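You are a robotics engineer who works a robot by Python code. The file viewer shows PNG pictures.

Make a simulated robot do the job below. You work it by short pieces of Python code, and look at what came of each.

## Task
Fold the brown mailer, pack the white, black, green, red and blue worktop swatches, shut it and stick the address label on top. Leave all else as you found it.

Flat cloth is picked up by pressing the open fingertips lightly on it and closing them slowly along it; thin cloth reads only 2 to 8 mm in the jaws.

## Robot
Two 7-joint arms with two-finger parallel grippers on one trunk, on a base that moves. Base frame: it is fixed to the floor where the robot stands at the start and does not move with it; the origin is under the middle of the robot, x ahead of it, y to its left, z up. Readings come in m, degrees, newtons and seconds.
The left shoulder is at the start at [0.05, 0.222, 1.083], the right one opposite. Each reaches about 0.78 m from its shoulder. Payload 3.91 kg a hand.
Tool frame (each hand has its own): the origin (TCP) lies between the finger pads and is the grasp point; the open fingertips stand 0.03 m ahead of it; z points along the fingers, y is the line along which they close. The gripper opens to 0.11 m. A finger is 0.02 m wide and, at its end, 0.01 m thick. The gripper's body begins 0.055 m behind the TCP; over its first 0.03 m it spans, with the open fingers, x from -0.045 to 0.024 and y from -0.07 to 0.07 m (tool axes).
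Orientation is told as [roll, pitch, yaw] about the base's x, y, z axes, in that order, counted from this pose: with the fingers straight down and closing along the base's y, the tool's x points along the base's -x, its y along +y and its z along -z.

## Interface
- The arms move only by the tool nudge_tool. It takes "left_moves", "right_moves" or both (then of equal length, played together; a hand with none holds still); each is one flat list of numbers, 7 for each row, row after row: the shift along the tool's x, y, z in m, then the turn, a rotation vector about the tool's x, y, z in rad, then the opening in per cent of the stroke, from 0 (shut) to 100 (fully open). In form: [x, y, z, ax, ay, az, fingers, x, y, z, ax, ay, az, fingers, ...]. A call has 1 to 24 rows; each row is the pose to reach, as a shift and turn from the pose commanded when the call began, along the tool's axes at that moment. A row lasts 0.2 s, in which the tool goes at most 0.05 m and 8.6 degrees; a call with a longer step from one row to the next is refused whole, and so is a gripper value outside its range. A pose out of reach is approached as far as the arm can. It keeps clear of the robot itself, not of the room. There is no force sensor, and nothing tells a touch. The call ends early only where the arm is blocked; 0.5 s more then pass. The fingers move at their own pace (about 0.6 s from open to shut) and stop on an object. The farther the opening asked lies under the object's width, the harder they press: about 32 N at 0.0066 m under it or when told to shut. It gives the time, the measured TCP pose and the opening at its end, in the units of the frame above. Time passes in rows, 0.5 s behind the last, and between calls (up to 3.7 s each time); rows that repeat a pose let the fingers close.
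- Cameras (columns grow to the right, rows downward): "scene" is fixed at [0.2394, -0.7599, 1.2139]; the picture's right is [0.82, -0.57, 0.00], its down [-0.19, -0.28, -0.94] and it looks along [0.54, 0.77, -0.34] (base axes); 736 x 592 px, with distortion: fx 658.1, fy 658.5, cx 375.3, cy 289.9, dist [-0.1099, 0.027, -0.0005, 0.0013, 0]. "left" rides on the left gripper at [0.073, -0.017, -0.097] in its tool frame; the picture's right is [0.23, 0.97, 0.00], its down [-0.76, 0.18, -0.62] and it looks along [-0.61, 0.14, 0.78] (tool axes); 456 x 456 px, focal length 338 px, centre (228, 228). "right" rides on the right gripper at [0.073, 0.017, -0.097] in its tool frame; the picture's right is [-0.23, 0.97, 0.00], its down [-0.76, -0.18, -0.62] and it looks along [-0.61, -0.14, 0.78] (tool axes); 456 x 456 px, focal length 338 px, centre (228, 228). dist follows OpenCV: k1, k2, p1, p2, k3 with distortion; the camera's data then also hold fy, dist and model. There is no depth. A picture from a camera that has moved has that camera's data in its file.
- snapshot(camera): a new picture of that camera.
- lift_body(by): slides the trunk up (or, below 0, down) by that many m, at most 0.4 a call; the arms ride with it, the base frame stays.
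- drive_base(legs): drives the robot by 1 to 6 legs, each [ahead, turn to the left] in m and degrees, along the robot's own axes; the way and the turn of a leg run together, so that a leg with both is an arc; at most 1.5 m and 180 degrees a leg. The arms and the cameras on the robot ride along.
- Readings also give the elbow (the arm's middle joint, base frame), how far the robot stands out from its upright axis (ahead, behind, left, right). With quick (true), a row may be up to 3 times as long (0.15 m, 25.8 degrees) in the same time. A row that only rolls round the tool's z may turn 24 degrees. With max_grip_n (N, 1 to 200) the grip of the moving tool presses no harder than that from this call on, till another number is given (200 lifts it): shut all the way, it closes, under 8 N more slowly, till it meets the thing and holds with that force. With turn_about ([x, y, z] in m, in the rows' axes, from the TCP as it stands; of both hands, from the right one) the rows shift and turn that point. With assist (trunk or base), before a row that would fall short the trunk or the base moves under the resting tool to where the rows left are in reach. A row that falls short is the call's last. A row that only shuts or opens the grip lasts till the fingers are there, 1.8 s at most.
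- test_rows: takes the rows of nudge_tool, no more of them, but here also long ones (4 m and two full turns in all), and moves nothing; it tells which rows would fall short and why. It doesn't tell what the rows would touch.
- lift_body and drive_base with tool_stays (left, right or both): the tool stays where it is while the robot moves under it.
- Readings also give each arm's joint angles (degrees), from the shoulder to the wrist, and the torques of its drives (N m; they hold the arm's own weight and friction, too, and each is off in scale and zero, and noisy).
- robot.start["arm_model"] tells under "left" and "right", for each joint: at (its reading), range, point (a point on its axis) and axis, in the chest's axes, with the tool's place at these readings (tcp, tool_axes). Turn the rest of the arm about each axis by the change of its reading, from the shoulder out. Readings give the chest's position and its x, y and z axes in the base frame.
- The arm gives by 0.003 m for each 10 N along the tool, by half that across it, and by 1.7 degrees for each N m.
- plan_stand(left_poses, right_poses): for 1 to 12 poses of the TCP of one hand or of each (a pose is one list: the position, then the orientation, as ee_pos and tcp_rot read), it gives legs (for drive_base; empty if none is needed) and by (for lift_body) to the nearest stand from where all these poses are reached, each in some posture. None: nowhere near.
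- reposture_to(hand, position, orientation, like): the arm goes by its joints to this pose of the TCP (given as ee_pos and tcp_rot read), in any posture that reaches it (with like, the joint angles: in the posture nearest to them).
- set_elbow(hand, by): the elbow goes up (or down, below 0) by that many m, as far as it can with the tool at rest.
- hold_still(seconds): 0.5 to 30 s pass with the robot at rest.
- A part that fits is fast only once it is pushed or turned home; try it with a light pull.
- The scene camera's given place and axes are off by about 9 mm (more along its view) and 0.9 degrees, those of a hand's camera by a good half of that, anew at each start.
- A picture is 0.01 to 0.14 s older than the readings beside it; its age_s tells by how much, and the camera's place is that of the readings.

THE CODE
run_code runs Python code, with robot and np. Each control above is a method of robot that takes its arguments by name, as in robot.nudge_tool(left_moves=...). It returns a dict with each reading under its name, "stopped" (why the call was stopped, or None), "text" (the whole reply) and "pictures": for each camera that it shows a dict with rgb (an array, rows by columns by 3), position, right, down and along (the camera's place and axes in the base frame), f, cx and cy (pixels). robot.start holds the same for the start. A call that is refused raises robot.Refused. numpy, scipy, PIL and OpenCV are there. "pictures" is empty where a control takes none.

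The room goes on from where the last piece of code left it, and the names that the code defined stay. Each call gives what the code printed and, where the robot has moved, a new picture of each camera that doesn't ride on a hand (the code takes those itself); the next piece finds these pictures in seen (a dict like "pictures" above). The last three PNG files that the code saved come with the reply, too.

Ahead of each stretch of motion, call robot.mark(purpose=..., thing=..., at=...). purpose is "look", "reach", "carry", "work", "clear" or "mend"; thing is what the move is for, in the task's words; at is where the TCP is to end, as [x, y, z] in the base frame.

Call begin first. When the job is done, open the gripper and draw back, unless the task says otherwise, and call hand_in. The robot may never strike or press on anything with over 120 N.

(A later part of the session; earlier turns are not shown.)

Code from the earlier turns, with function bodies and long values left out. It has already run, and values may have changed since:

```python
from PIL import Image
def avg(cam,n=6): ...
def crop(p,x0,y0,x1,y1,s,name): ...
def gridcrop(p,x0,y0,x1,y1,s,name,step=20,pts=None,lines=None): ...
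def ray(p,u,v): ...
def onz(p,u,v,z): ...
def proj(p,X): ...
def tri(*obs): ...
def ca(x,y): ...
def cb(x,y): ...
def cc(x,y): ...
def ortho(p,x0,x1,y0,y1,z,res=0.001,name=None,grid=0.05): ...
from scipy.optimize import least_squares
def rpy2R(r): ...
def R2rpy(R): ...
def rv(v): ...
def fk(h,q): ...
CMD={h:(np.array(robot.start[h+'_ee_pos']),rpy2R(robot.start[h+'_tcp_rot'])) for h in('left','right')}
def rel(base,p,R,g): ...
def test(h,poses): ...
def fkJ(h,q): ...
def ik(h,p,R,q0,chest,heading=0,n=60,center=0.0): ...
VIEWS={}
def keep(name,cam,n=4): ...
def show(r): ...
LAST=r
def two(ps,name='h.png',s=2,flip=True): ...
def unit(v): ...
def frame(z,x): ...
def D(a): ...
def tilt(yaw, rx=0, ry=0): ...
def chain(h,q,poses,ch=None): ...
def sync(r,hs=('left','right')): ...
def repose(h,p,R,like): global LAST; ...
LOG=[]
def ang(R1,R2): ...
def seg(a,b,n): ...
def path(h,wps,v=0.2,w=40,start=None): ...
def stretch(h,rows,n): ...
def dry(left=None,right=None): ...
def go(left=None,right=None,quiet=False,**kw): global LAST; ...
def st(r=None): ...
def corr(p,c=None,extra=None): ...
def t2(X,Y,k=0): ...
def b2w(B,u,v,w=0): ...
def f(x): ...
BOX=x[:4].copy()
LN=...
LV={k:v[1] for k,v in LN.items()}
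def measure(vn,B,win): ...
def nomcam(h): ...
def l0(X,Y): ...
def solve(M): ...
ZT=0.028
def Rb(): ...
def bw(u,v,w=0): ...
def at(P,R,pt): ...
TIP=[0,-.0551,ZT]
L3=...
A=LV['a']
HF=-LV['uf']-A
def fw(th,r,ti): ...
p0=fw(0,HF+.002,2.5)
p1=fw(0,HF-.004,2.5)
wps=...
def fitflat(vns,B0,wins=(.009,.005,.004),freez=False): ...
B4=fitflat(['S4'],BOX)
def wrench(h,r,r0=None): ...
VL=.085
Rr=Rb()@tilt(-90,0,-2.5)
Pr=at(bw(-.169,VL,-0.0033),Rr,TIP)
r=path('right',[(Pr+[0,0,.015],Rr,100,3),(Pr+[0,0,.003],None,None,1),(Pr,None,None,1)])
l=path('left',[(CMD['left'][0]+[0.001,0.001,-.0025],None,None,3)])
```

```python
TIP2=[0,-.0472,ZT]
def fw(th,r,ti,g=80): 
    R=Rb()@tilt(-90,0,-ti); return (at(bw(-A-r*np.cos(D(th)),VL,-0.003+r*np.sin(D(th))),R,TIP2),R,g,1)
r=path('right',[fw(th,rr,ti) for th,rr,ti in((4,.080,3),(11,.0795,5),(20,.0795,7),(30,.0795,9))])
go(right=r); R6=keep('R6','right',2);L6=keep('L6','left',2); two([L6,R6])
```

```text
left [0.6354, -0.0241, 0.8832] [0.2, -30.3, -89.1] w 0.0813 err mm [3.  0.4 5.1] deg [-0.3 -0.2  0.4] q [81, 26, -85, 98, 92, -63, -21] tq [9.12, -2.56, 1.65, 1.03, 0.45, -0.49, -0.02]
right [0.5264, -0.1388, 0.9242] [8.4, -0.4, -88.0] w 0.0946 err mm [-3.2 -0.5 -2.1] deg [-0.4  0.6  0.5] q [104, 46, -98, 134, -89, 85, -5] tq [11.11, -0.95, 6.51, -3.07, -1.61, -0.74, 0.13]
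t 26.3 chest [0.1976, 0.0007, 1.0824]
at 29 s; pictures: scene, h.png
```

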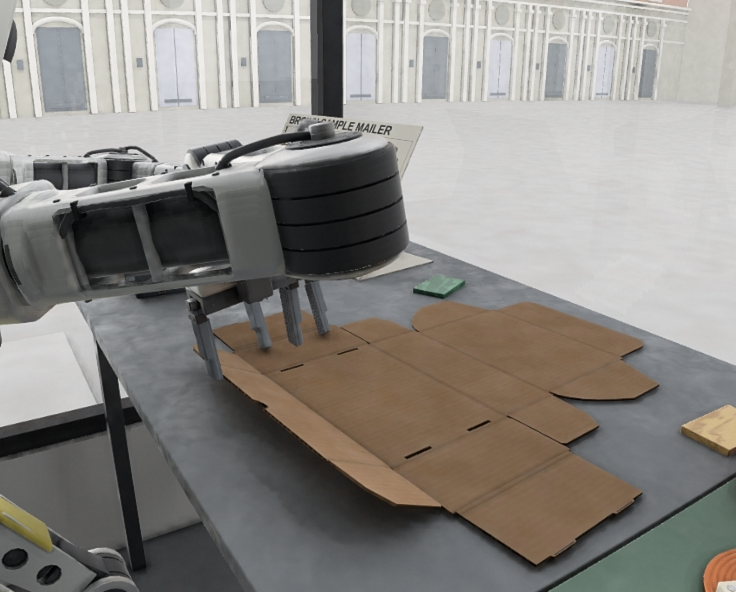

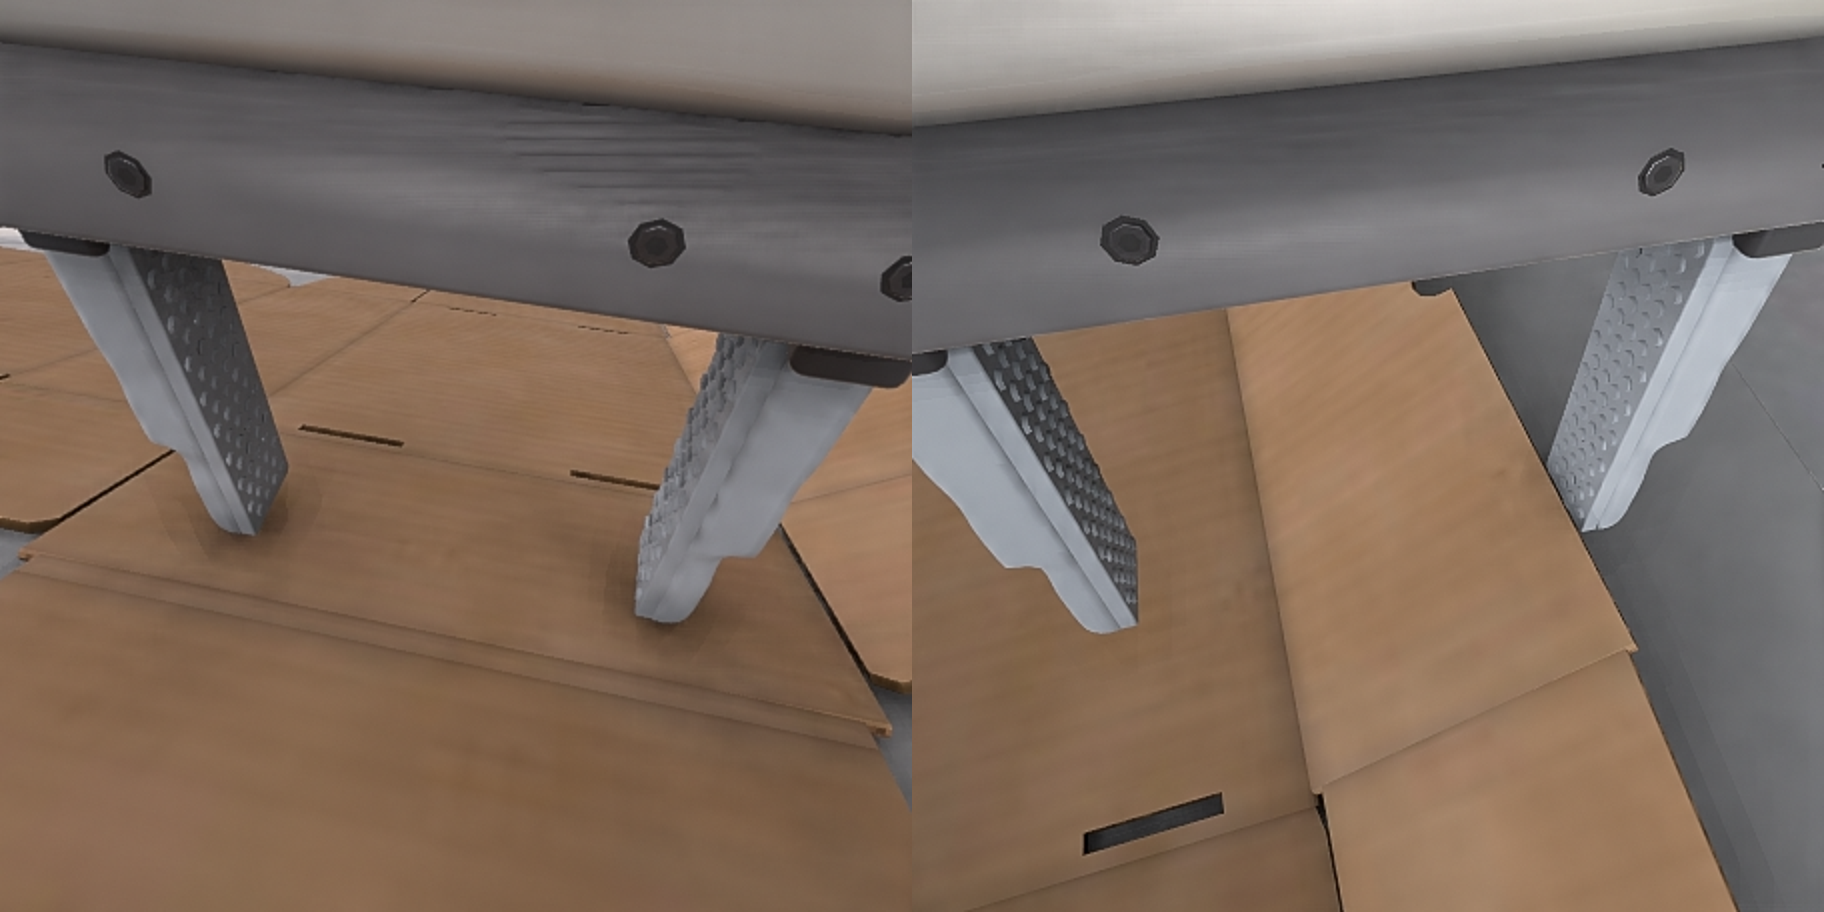

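```python
# gravity model from free-air readings, for rough force estimates
def gravA(h,q):
    P,R,pts,J=fkJ(h,np.array(q)); g=np.array([0,0,9.81]); ax=J[3:].T
    cols=[]
    for c,n in((pts[3],3),(pts[5],5),(P,7),(P+R[:,0]*.1,7)):
        cols.append([ax[i]@np.cross(c-pts[i],g) if i<n else 0 for i in range(7)])
    return np.array(cols).T,J
FREE={'right':[robot.start,LOG[0][1],LOG[2][1]],'left':[robot.start,LOG[0][1]]}
def fitgrav():
    global MG
    A_=np.vstack([gravA(h,r[h+'_joint angles'])[0] for h in FREE for r in FREE[h]]); b=np.concatenate([r[h+'_joint torques'] for h in FREE for r in FREE[h]])
    MG=np.linalg.lstsq(A_,b,rcond=None)[0]; print(MG,(A_@MG-b).reshape(-1,7).round(2))
fitgrav()
def force(h,r=None,pt=(0,0,ZT)):
    r=r or LAST; A_,J=gravA(h,r[h+'_joint angles']); t=np.array(r[h+'_joint torques'])-A_@MG
    R=rpy2R(r[h+'_tcp_rot']); d=R@np.array(pt); Jv=J[:3]+np.cross(J[3:].T,d).T
    w=np.array([1,1,1.5,2,5,5,5]); F=np.linalg.lstsq(Jv.T*w[:,None],t*w,rcond=None)[0]
    return F.round(1)   # force the hand exerts
for c,r in LOG[1:]: print(force('left',r),force('right',r,TIP2))
TH=.003
def mirror(P): return [(a,-b) for a,b in P]
# panel: parent, hinge point (flat u,v), outward direction, outline (flat)
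def panels():
    a,b,be=LV['a'],LV['b'],LV['be']; uf=-LV['uf']; ul,uk,ut=LV['ul'],LV['uk'],LV['ut']; P={}
    P['base']=(None,None,None,[(-a,-b),(-a,b),(a,b),(a,-b)])
    P['F']=('base',(-a,0),(-1,0),[(-a,-be),(-uf,-be),(-uf,be),(-a,be)])
    P['B']=('base',(a,0),(1,0),[(a,-be),(ul,-be),(ul,be),(a,be)])
    P['lid']=('B',(ul,0),(1,0),[(ul,-.1162),(uk,-.1162),(uk,.1162),(ul,.1162)])
    P['tuck']=('lid',(uk,0),(1,0),[(uk,-.1125),(ut-.015,-.1125),(ut,-.097),(ut,.097),(ut-.015,.1125),(uk,.1125)])
    for s,n in((1,'L'),(-1,'R')):
        for t,m in((-1,'F'),(1,'B')):
            P['e'+m+n]=(m,(0,s*be),(0,s),[(t*.0837,s*be),(t*.0837,s*.1985),(t*.087,s*.2013),(t*.1455,s*.2013),(t*.158,s*.1755),(t*.162,s*be)])
        P['o'+n]=('base',(0,s*b),(0,s),[(-.082,s*b),(-.082,s*LV['s1']),(.082,s*LV['s1']),(.082,s*b)])
        P['s'+n]=('o'+n,(0,s*LV['s1']),(0,s),[(-.078,s*LV['s1']),(-.078,s*LV['s2']),(.078,s*LV['s2']),(.078,s*LV['s1'])])
        P['i'+n]=('s'+n,(0,s*LV['s2']),(0,s),[(-.078,s*LV['s2']),(-.0755,s*LV['vi']),(.0755,s*LV['vi']),(.078,s*LV['s2'])])
        P['d'+n]=('lid',(0,s*.1162),(0,s),[(.166,s*.1162),(.171,s*.132),(.182,s*.150),(.203,s*.169),(.232,s*.1903),(.291,s*.1903),(.314,s*.1162)])
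    return P
PN=panels(); ANG={k:0. for k in PN}
def poses(B,ANG,Rx=None):
    T={'base':(rv([0,0,B[3]])@(np.eye(3) if Rx is None else Rx),np.array([B[0],B[1],B[2]-TH/2]))}
    for k,(par,hp,od,_) in PN.items():
        if par is None: continue
        R,t=T[par]; Rk=rv(np.cross([od[0],od[1],0],[0,0,1])*D(ANG[k])); h=np.array([hp[0],hp[1],0])
        T[k]=(R@Rk,t+R@(h-Rk@h))
    return T
def ppt(T,k,u,v,w=0): return T[k][0]@np.array([u,v,w])+T[k][1]
def overlay(p,name,s=2,box=None,B=None,A_=None,Rx=None,flip=False,only=None):
    q=corr(p); T=poses(BOX if B is None else B,ANG if A_ is None else A_,Rx); L=[]
    for k in PN:
        if only and k not in only: continue
        o=PN[k][3]; X=np.array([ppt(T,k,*pt) for pt in o+o[:1]])
        for i in range(len(X)-1):
            Y=np.linspace(X[i],X[i+1],12); Y=Y[(Y-q['position'])@q['along']>.02]
            if len(Y)>1: L.append(proj(q,Y))
    h,w=p['rgb'].shape[:2]; box=box or (0,0,w,h)
    gridcrop(p,*box,s,name,lines=L,step=20)
    if flip: Image.open(name).rotate(180).save(name)
S6=keep('S6','scene'); ANG['F']=29
overlay(S6,'a.png',3,(160,270,690,592)); overlay(R6,'b.png',2,flip=True)
```

```text
[ 2.0275  1.2238  0.9305 -0.3008] [[ 0.25  0.39  0.19 -0.17 -0.39 -0.16  0.11]
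 [-0.07  0.75  0.02 -0.01 -0.22  0.03  0.13]
 [-0.19  0.26  0.09 -0.2  -0.11  0.03  0.04]
 [-0.85  0.26  0.72  0.58 -0.13  0.14 -0.18]
 [-0.58  0.13  0.52  0.1  -0.07  0.17 -0.18]]
[ 2.  -1.8 -9.1] [-1.5  1.4 -2. ]
[-0.8 -0.6 -8.1] [-0.5  0.2  0.2]
[  0.7  -0.1 -11.7] [-1.4  1.4 -3.4]
[ -0.6   0.4 -10.7] [ 5.9  1.3 -1.2]
[ -2.7  -0.9 -11. ] [6.9 4.3 2. ]
at 32 s; pictures: a.png, b.png
```

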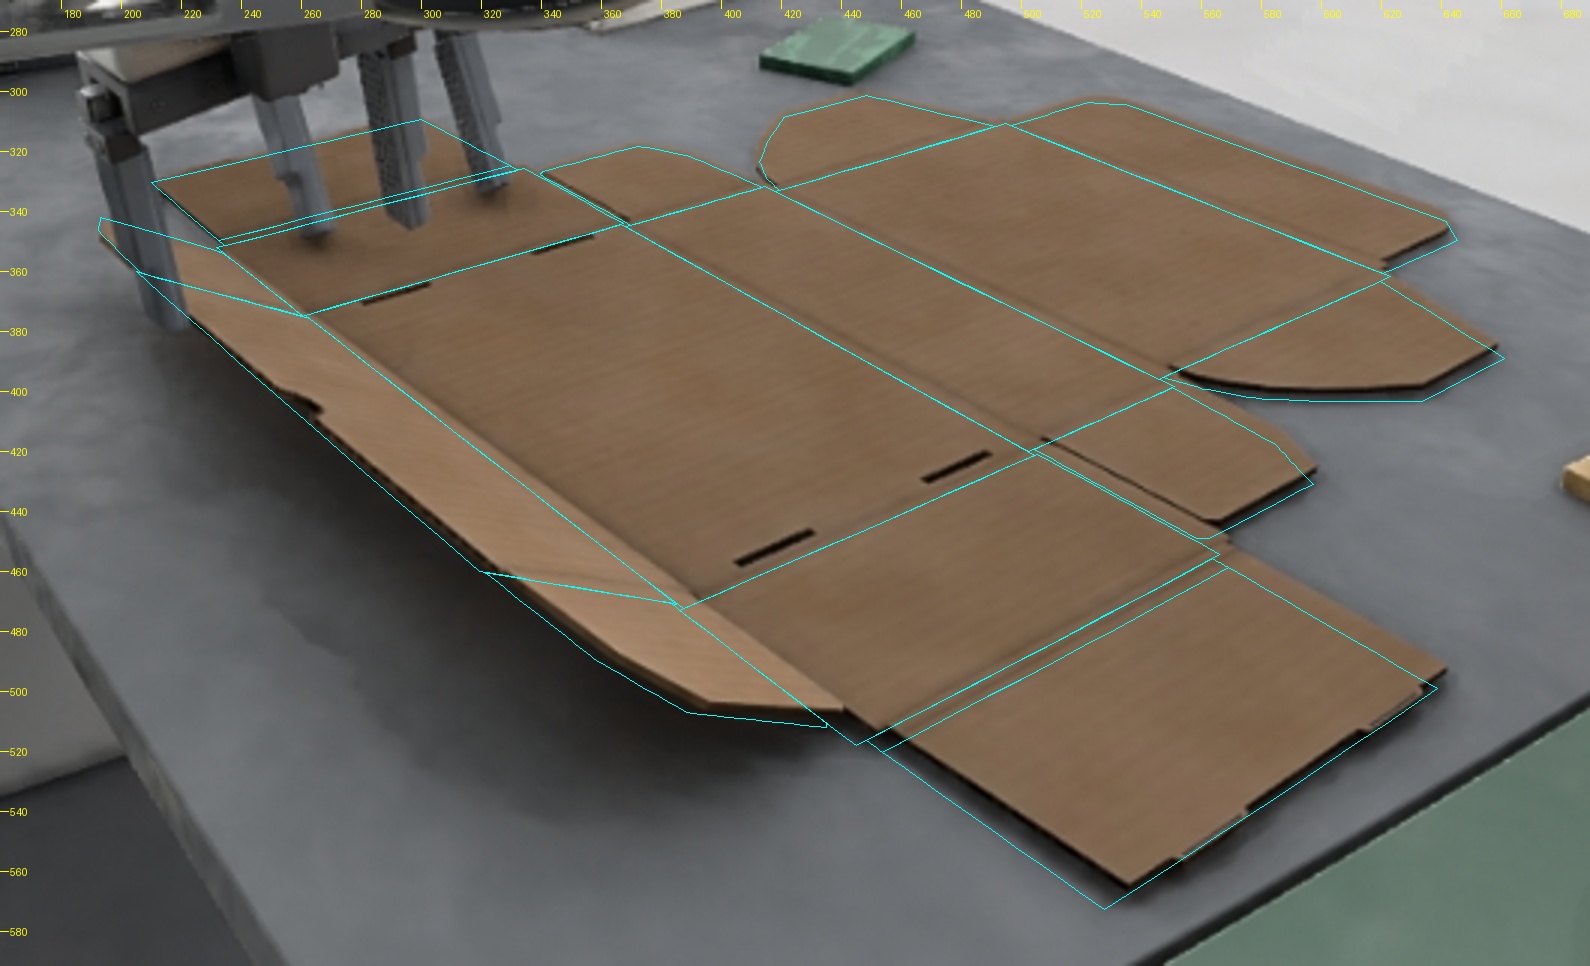

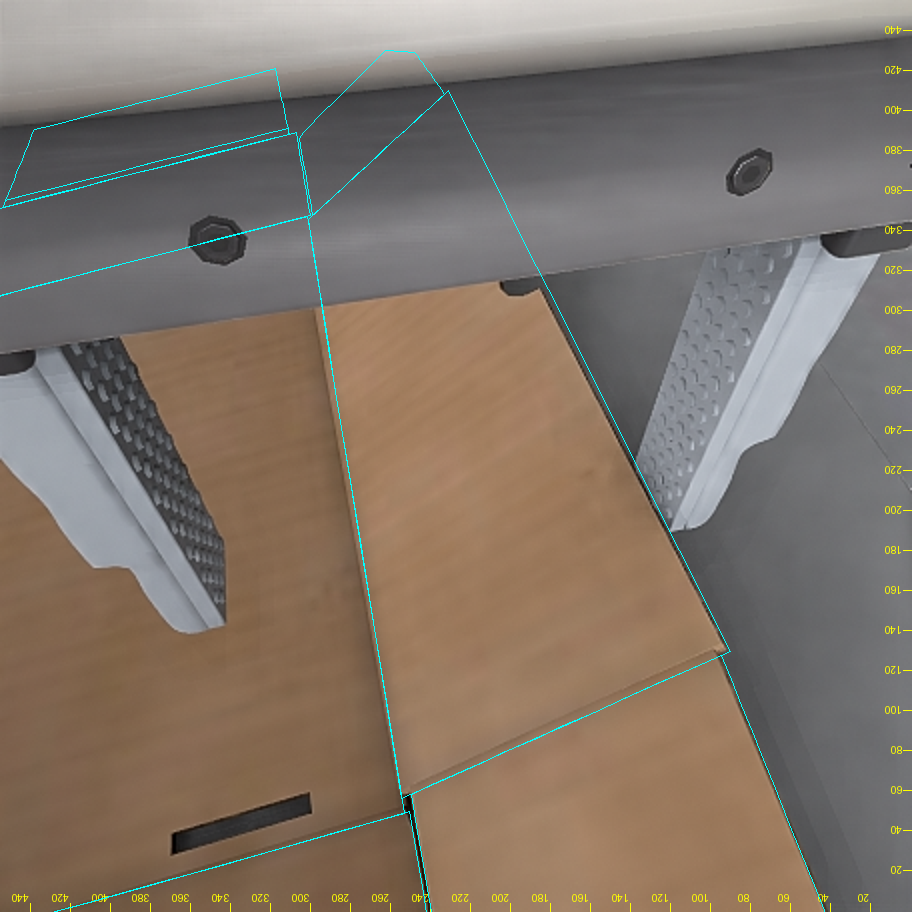

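```python
SKIP={'uf'}
_m=measure
def measure(vn,B,win):
    m=_m(vn,B,win)
    return m if len(m)==0 else m[~np.isin(m[:,0],[list(LN).index(k) for k in SKIP])]
BOX[:]=fitflat(['S6'],BOX); BOX[0]+=.0005
def fw(th,r,ti=9,g=86): 
    R=Rb()@tilt(-90,0,-ti); t=D(th); P=bw(-A-r*np.cos(t)-.0015*np.sin(t),VL,-0.0015+r*np.sin(t)-.0015*np.cos(t))
    return (at(P,R,TIP2),R,g,1)
r=path('right',[fw(*a) for a in((40,.080),(52,.0795),(64,.077),(77,.071),(90,.067),(103,.067),(114,.067),(122,.067),(122,.067),(105,.067),(85,.067),(68,.070))])
l=path('left',[(CMD['left'][0]+[0.001,0.0,-.0035],None,None,2)])
if 'short' not in dry(l,r):
    robot.mark(purpose='work',thing='brown mailer',at=r[8][0].tolist())
    go(l,r[:9],max_grip_n=200); print(force('left'),force('right',pt=TIP2))
    R7=keep('R7','right',1);S7=keep('S7','scene',1)
    go(right=r[9:]); R8=keep('R8','right',2);S8=keep('S8','scene',2)
    two([R7,R8]); ANG['F']=118; overlay(S7,'a.png',3,(160,250,690,592)); ANG['F']=90; overlay(S8,'b.png',3,(160,250,690,592))
```

```text
['S6'] [ 0.6444 -0.2178  0.8545  0.0427] yaw deg 2.44 res 0.43 [237]
dry 12 rows: every row is in reach
left [0.6355, -0.024, 0.883] [0.1, -30.4, -89.2] w 0.0814 err mm [2.1 0.5 8.4] deg [-0.4 -0.1  0.2] q [81, 26, -85, 98, 92, -64, -21] tq [7.9, -1.63, 0.33, -0.12, -0.27, -0.46, -0.05]
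right [0.638, -0.1332, 0.946] [9.2, -0.1, -87.6] w 0.0943 err mm [ 0.9 -0.1  0.3] deg [-0.1 -0.2 -0. ] q [104, 40, -97, 109, -88, 85, -23] tq [11.47, -0.4, 5.7, -0.96, -0.09, 0.0, -0.15]
t 36.4 chest [0.1975, 0.0004, 1.0808]
[  0.7  -2.3 -15.8] [-0.3  0.8  0.2]
left [0.6355, -0.024, 0.883] [0.1, -30.4, -89.2] w 0.0814 err mm [2.1 0.5 8.4] deg [-0.4 -0.1  0.2] q [80, 26, -85, 98, 92, -63, -21] tq [7.94, -1.6, 0.09, -0.28, -0.34, -0.45, -0.02]
right [0.5763, -0.1356, 0.9549] [9.4, -0.1, -87.6] w 0.0943 err mm [1.  0.1 2.5] deg [-0.1 -0.4 -0. ] q [106, 44, -96, 124, -87, 86, -14] tq [9.58, -1.64, 5.58, -1.13, 0.02, 0.19, -0.13]
t 37.5 chest [0.1981, 0.0006, 1.085]
at 37 s; pictures: scene, h.png, a.png, b.png
```

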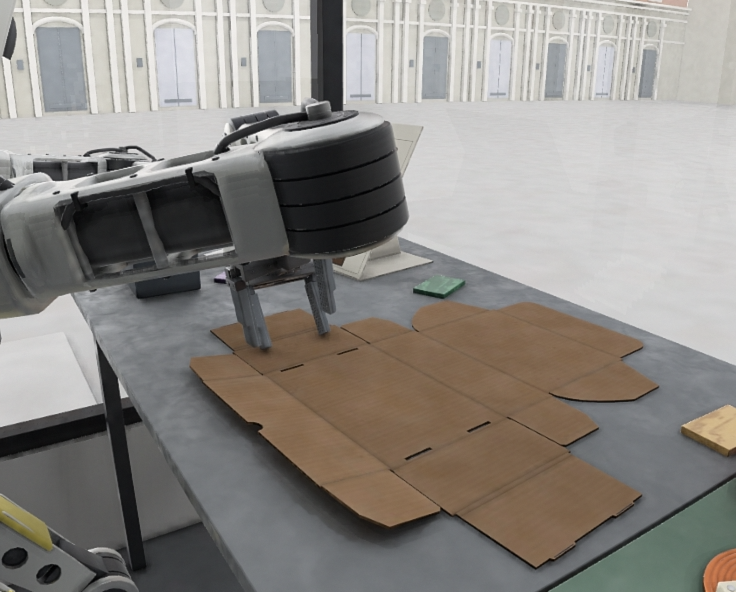

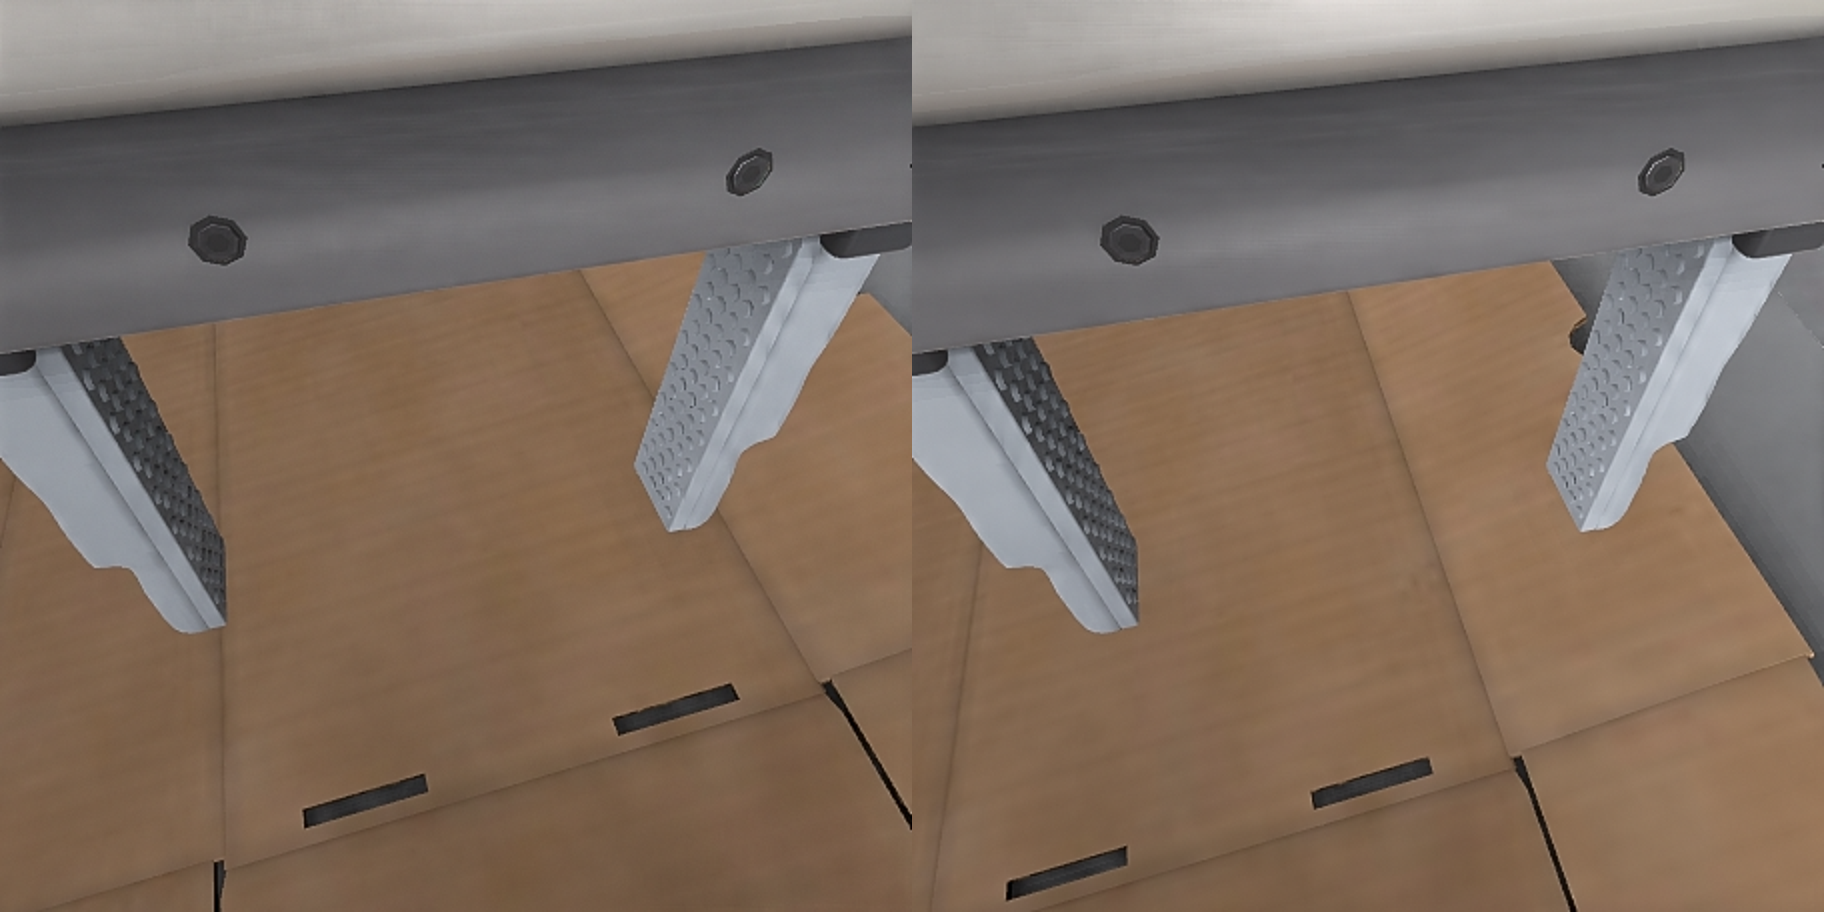

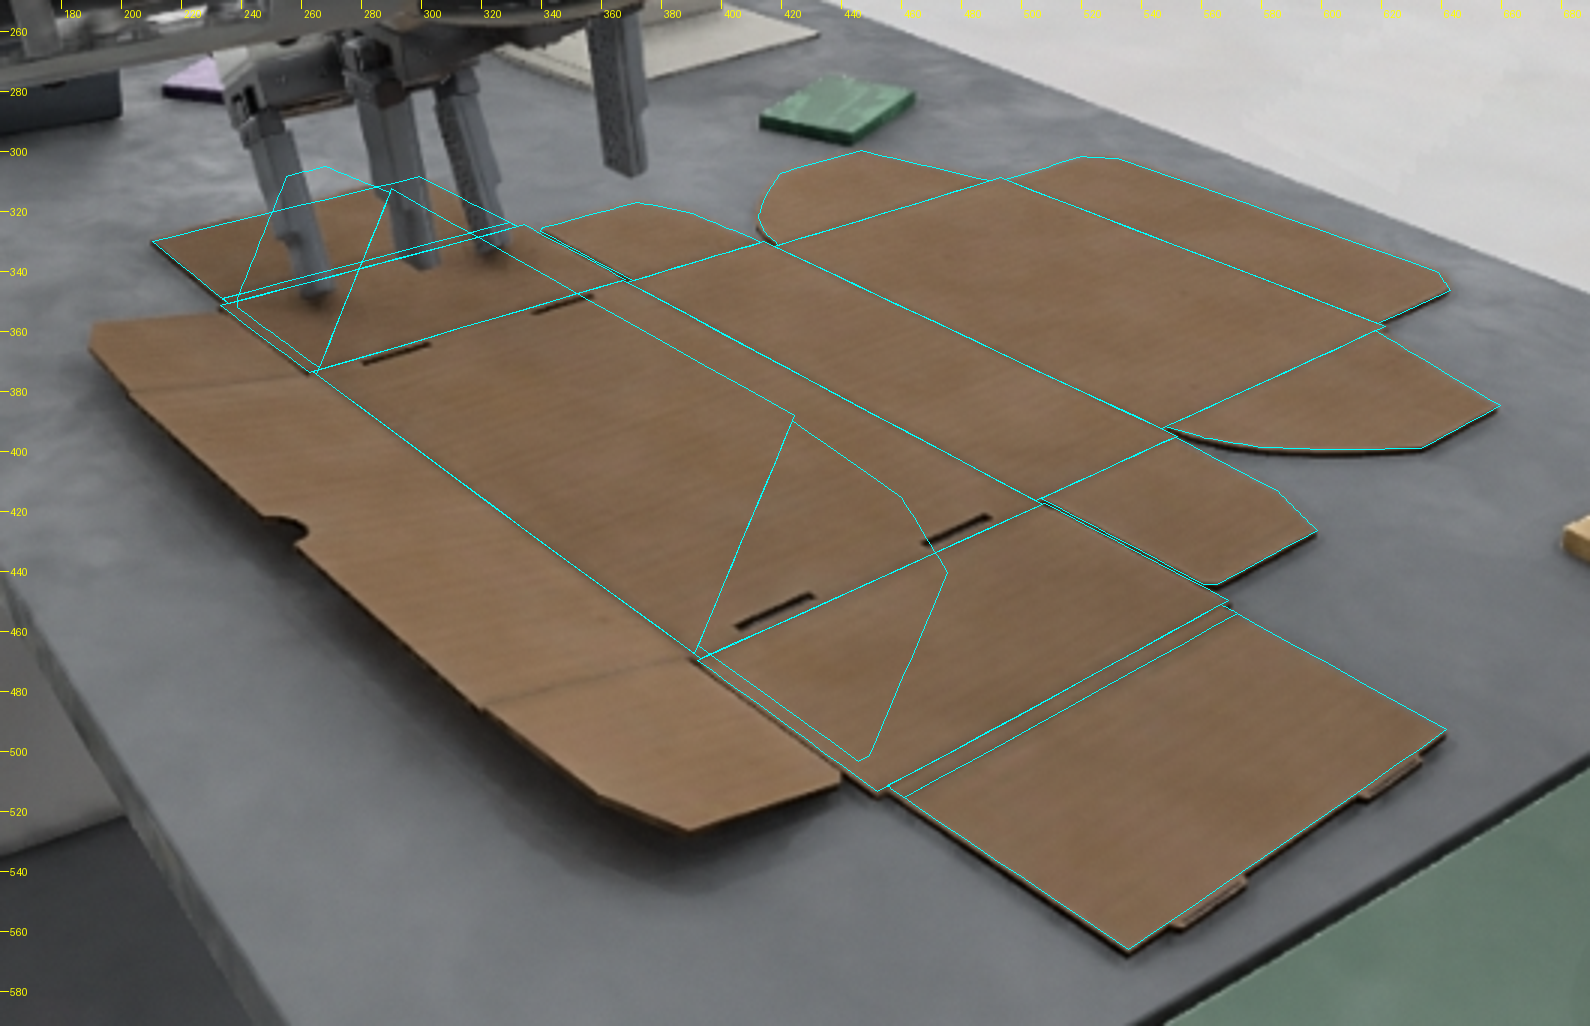

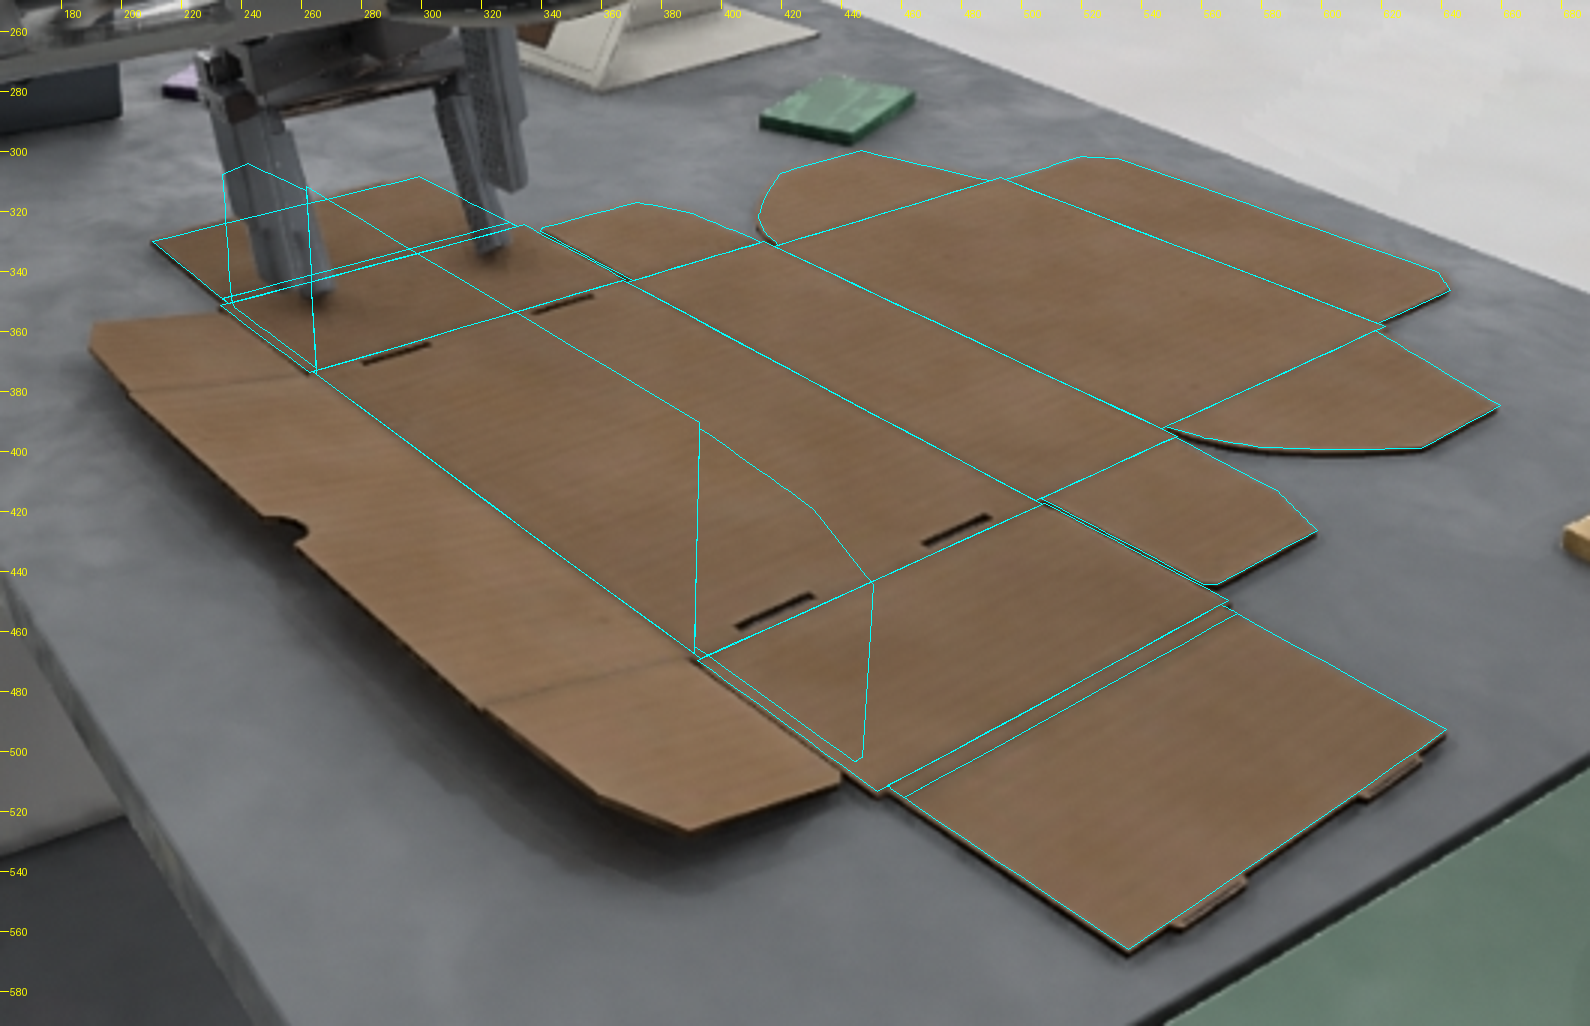

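```python
def fitpts(obs,free,box=True,apply=True,prior=None):
    """obs: (view, panel, (u,v[,w]), (px,py))"""
    def un(x):
        B=BOX.copy(); An=dict(ANG)
        if box: B[[0,1,3]]=x[len(free):]
        for k,a in zip(free,x): An[k]=a
        return B,An
    def f(x):
        B,An=un(x); T=poses(B,An); r=[]
        for vn,k,pt,uv in obs: r+=list(proj(corr(VIEWS[vn]),ppt(T,k,*pt))[0]-uv)
        if box: r+=list((x[len(free):]-BOX[[0,1,3]])/np.array(prior or [.02,.02,.1]))
        return np.array(r)
    x0=[ANG[k] for k in free]+(list(BOX[[0,1,3]]) if box else [])
    s=least_squares(f,x0,loss='soft_l1',x_scale=[1]*len(free)+([.001,.001,.01] if box else [])); B,An=un(s.x)
    print({k:round(An[k],1) for k in free},B,'yaw',np.degrees(B[3]).round(2),'res',s.fun[:2*len(obs)].round(1))
    if apply: BOX[:]=B; ANG.update(An)
def px(X,Y,x0,y0,s): return (x0+X/s-.5,y0+Y/s-.5)
c=lambda X,Y:px(X,Y,160,250,3)
ANG['F']=15
fitpts([('S8','F',(-.1639,-.124,.0015),c(481,708)),('S8','F',(-.1639,.124,.0015),c(128,394)),('S8','F',(-.1639,-.011,.0015),c(296,543)),('R8','F',(-.1639,.124,.0015),t2(1811,655,1))],['F'],box=False)
overlay(S8,'a.png',3,(160,250,690,592)); overlay(R8,'b.png',2,flip=True)
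```

```text
{'F': np.float64(9.4)} [ 0.6449 -0.2178  0.8545  0.0427] yaw 2.44 res [-0.8 -0.7  0.3  0.2 -0.5  0.  -1.3 -5.8]
at 37 s; pictures: a.png, b.png
```

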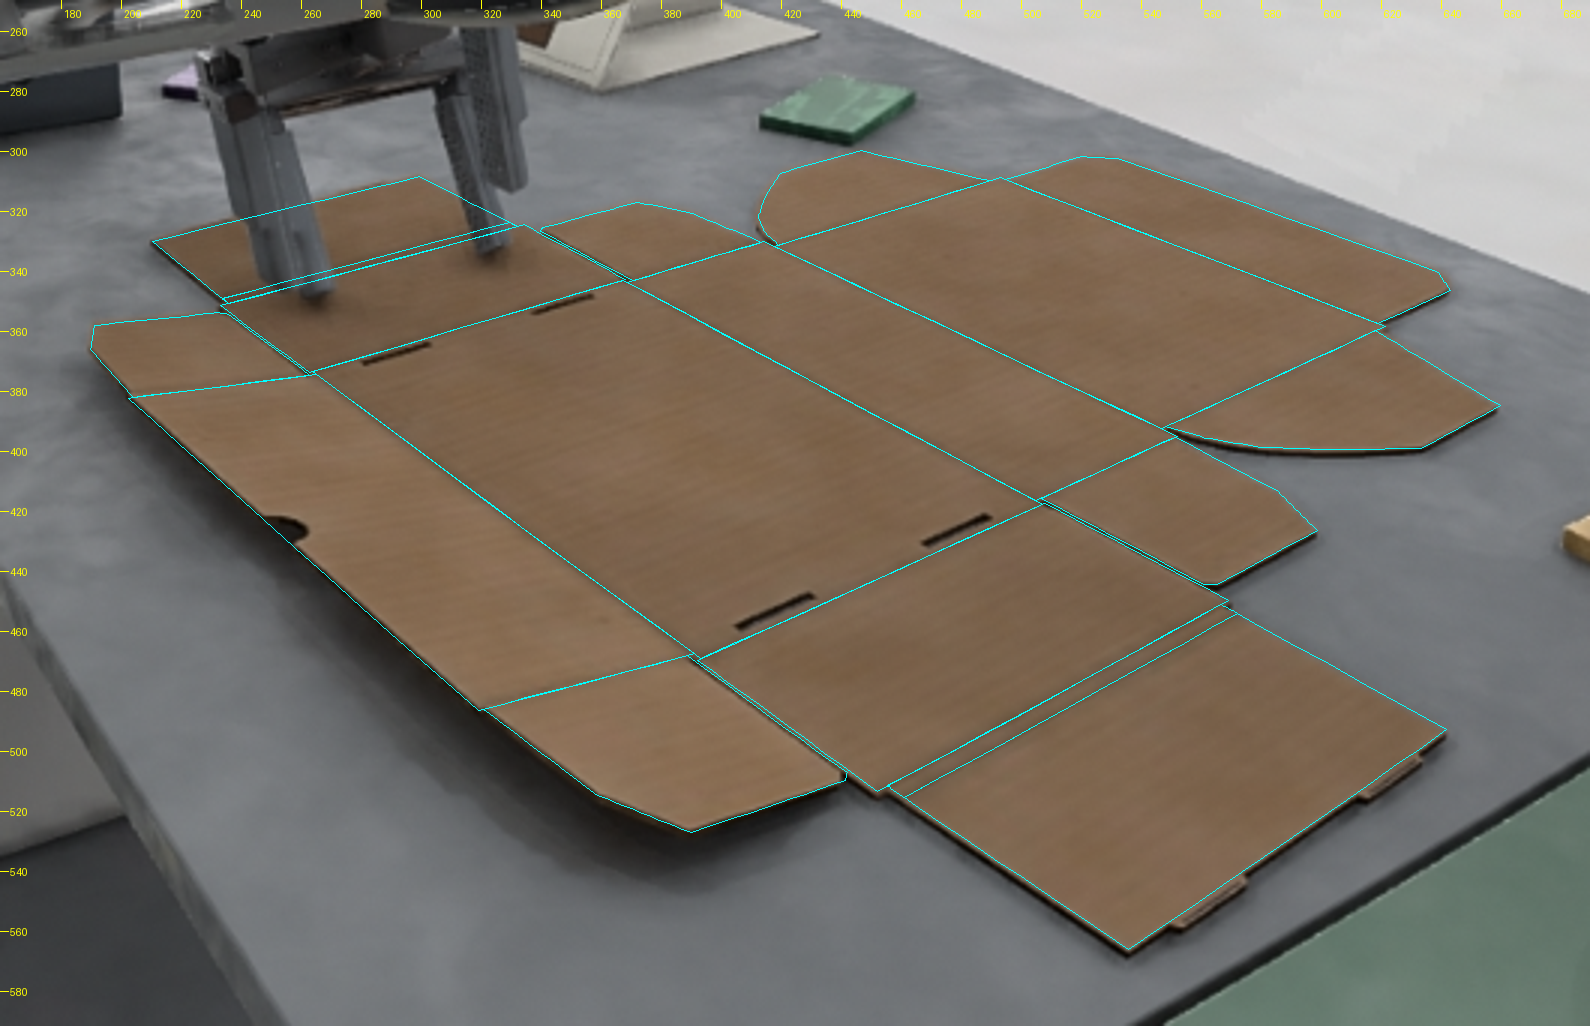

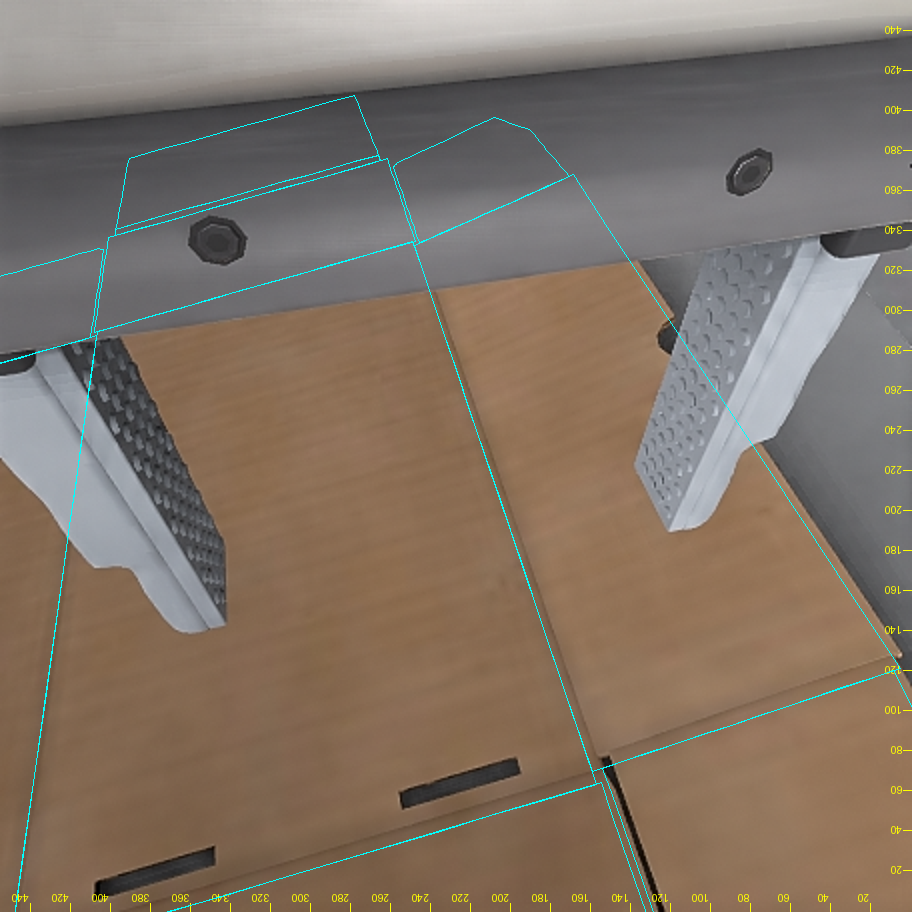

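```python
LN['be']=(1,.124,[(.095,.155)],0,(1,-1)); LN['ve']=(1,.2013,[(.095,.14)],1,(1,-1))
BOX[:]=fitflat(['S8'],BOX)
def fw(th,r,s,ti=15,g=86,off=.0015):
    R=Rb()@tilt(-90,0,-ti); t=D(th); P=bw(-A-r*np.cos(t)-off*np.sin(t),VL,-0.0015+r*np.sin(t)-off*np.cos(t))
    return (at(P,R,[0,-.0472,ZT-s]),R,g,1)
p0=fw(9.4,.090,.0105)
app=path('right',[(p0[0]+[0,0,.028],p0[1],86,3),(p0[0]+[0,0,.006],None,None,1),(p0[0],None,None,1)])
lift=path('right',[fw(*a) for a in((9.4,.083,.0095),(10,.079,.0105),(15,.078,.012),(25,.0775,.012),(37,.0775,.012),(50,.077,.013),(63,.076,.012),(76,.069,.002),(90,.066,0),(103,.066,0),(114,.066,0),(121,.066,0))],start=app[-1])
print(app[-1][0],(app[-1][0]+app[-1][1]@np.array([0,-.057,ZT])))
if 'short' not in dry(right=app+lift):
    robot.mark(purpose='mend',thing='brown mailer',at=p0[0].tolist())
    go(right=app,quiet=True)
    robot.mark(purpose='work',thing='brown mailer',at=lift[-1][0].tolist())
    go(right=lift); print(force('left'),force('right',pt=TIP2))
    R9=keep('R9','right',1);S9=keep('S9','scene',1);L9=keep('L9','left',1)
    two([L9,R9]); ANG['F']=118; overlay(S9,'a.png',3,(160,250,690,592))
```

```text
['S8'] [ 0.6431 -0.2194  0.8545  0.0404] yaw deg 2.32 res 0.26 [248]
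[ 0.5111 -0.1396  0.8954] [ 0.4634 -0.1416  0.8536]
dry 17 rows: every row is in reach
left [0.6364, -0.0227, 0.8822] [0.2, -30.5, -89.0] w 0.0814 err mm [3.  1.8 7.6] deg [-0.5 -0.2  0.5] q [80, 26, -85, 98, 92, -63, -21] tq [6.96, -1.92, -0.36, 1.0, 0.17, -0.85, -0.03]
right [0.6302, -0.1344, 0.9496] [14.6, 0.1, -87.6] w 0.0948 err mm [ 0.1  0.4 -0. ] deg [0.1 0.4 0.1] q [105, 42, -97, 115, -93, 83, -19] tq [11.28, -1.25, 5.69, -1.42, -0.78, -0.05, -0.05]
t 41.6 chest [0.198, 0.0004, 1.0818]
[ -2.3  -1.6 -16.3] [ 2.   0.6 -0.4]
at 42 s; pictures: scene, h.png, a.png
```

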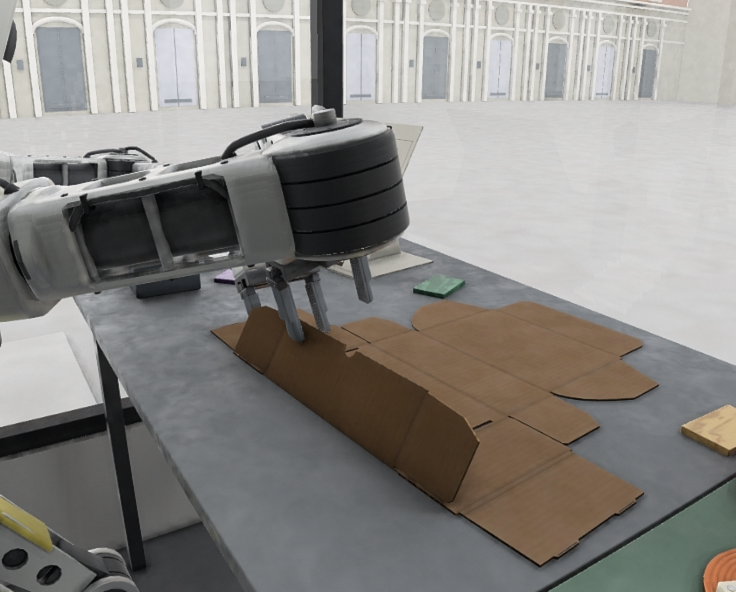

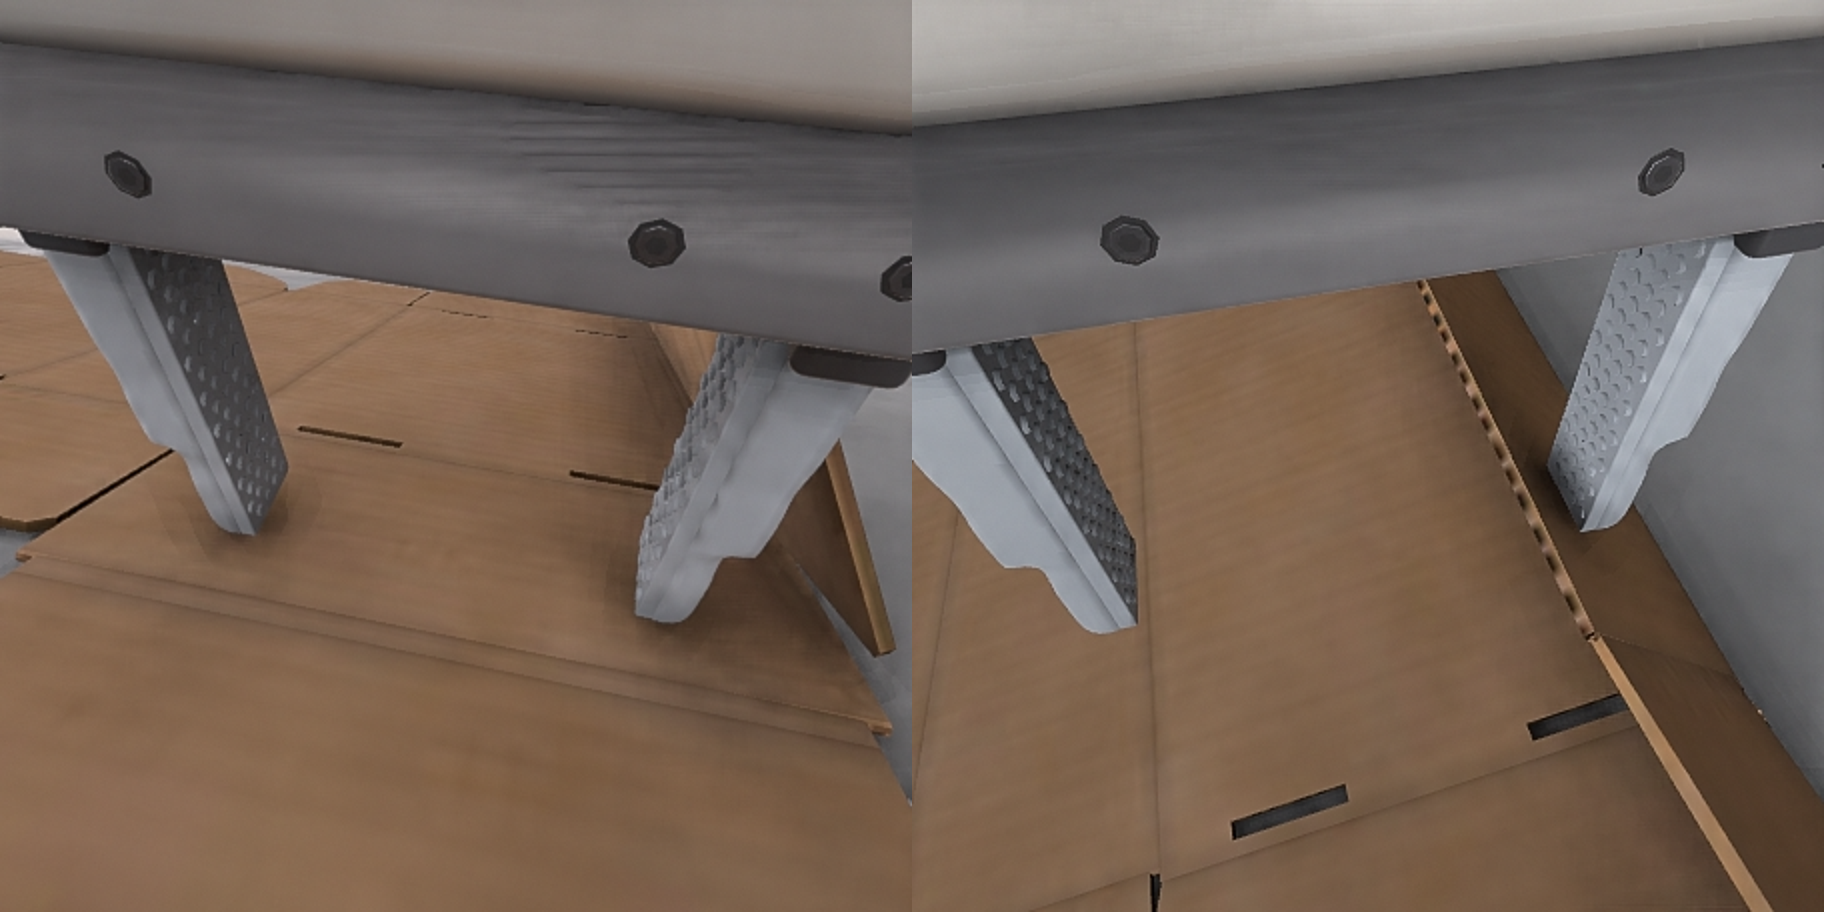

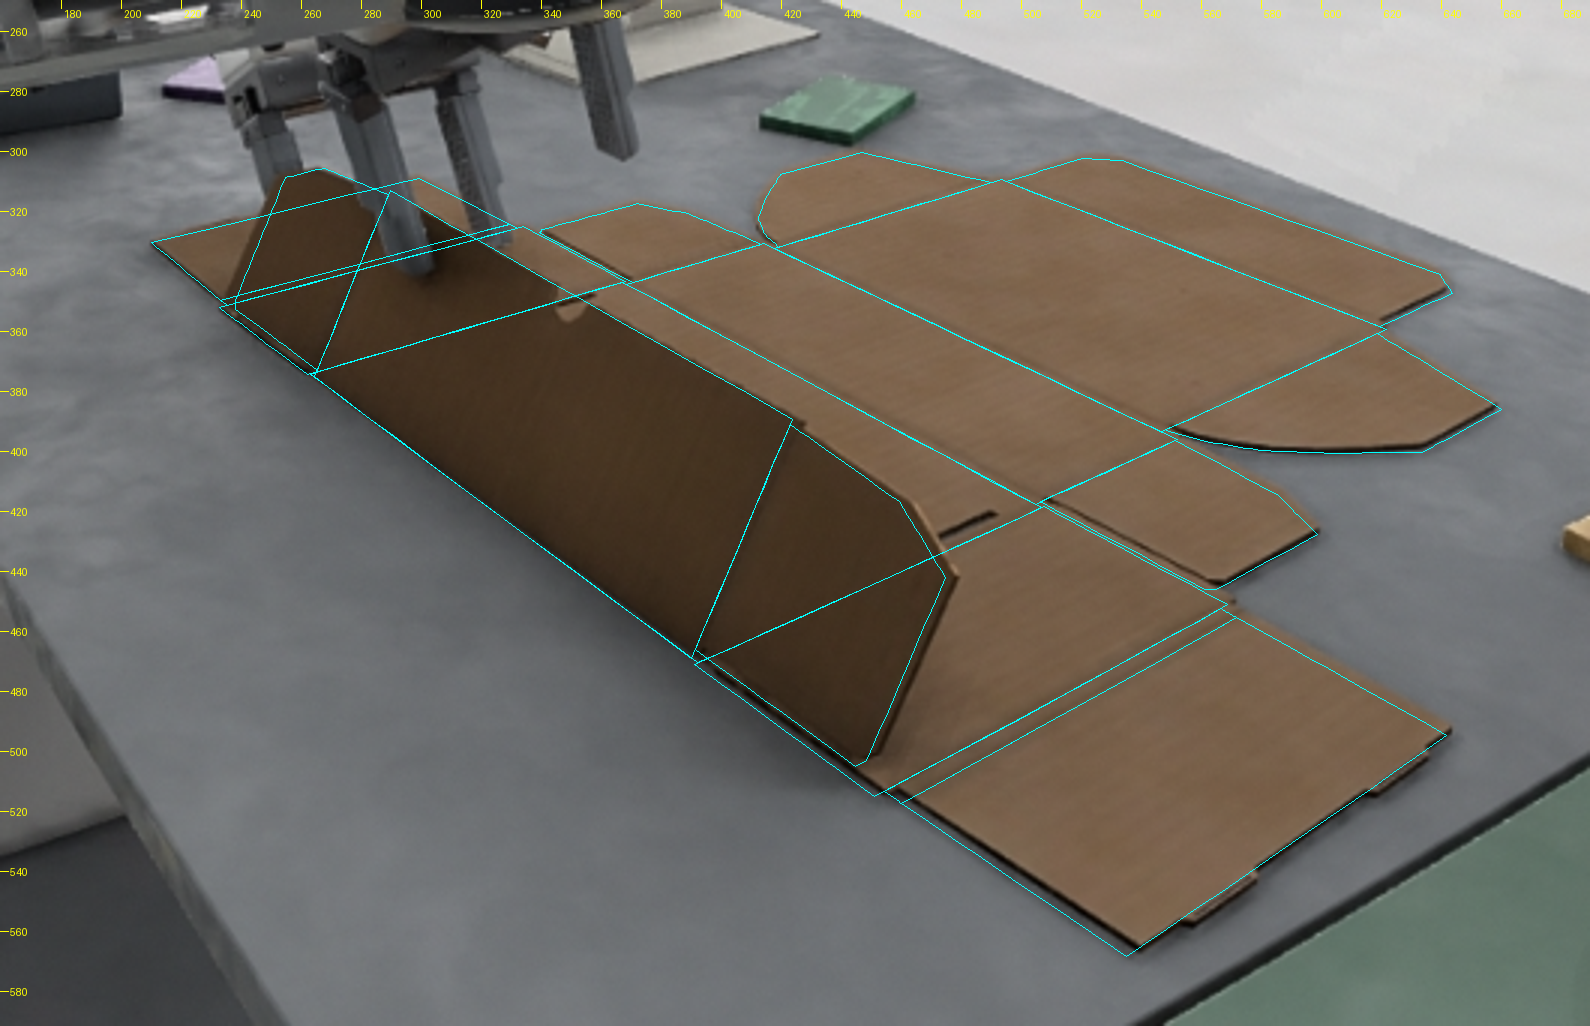

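```python
go(right=path('right',[fw(100,.068,0),fw(80,.075,0)]))
R10=keep('R10','right',2);S10=keep('S10','scene',3)
ANG['F']=90; overlay(S10,'a.png',3,(160,250,690,592)); overlay(R10,'b.png',2,flip=True)
```

```text
left [0.6364, -0.0228, 0.8822] [0.2, -30.7, -89.0] w 0.0814 err mm [3.  1.7 7.6] deg [-0.7 -0.2  0.5] q [80, 26, -85, 98, 92, -63, -21] tq [7.24, -1.87, -0.11, 0.95, 0.06, -0.74, -0.01]
right [0.5823, -0.1351, 0.9658] [15.2, 0.0, -87.7] w 0.0948 err mm [-0.6  1.6 -0.1] deg [ 0.  -0.2 -0. ] q [108, 45, -95, 126, -90, 85, -12] tq [10.54, -1.37, 5.6, -1.23, -0.23, 0.05, -0.06]
t 42.5 chest [0.1986, -0.0, 1.0837]
at 42 s; pictures: scene, a.png, b.png
```

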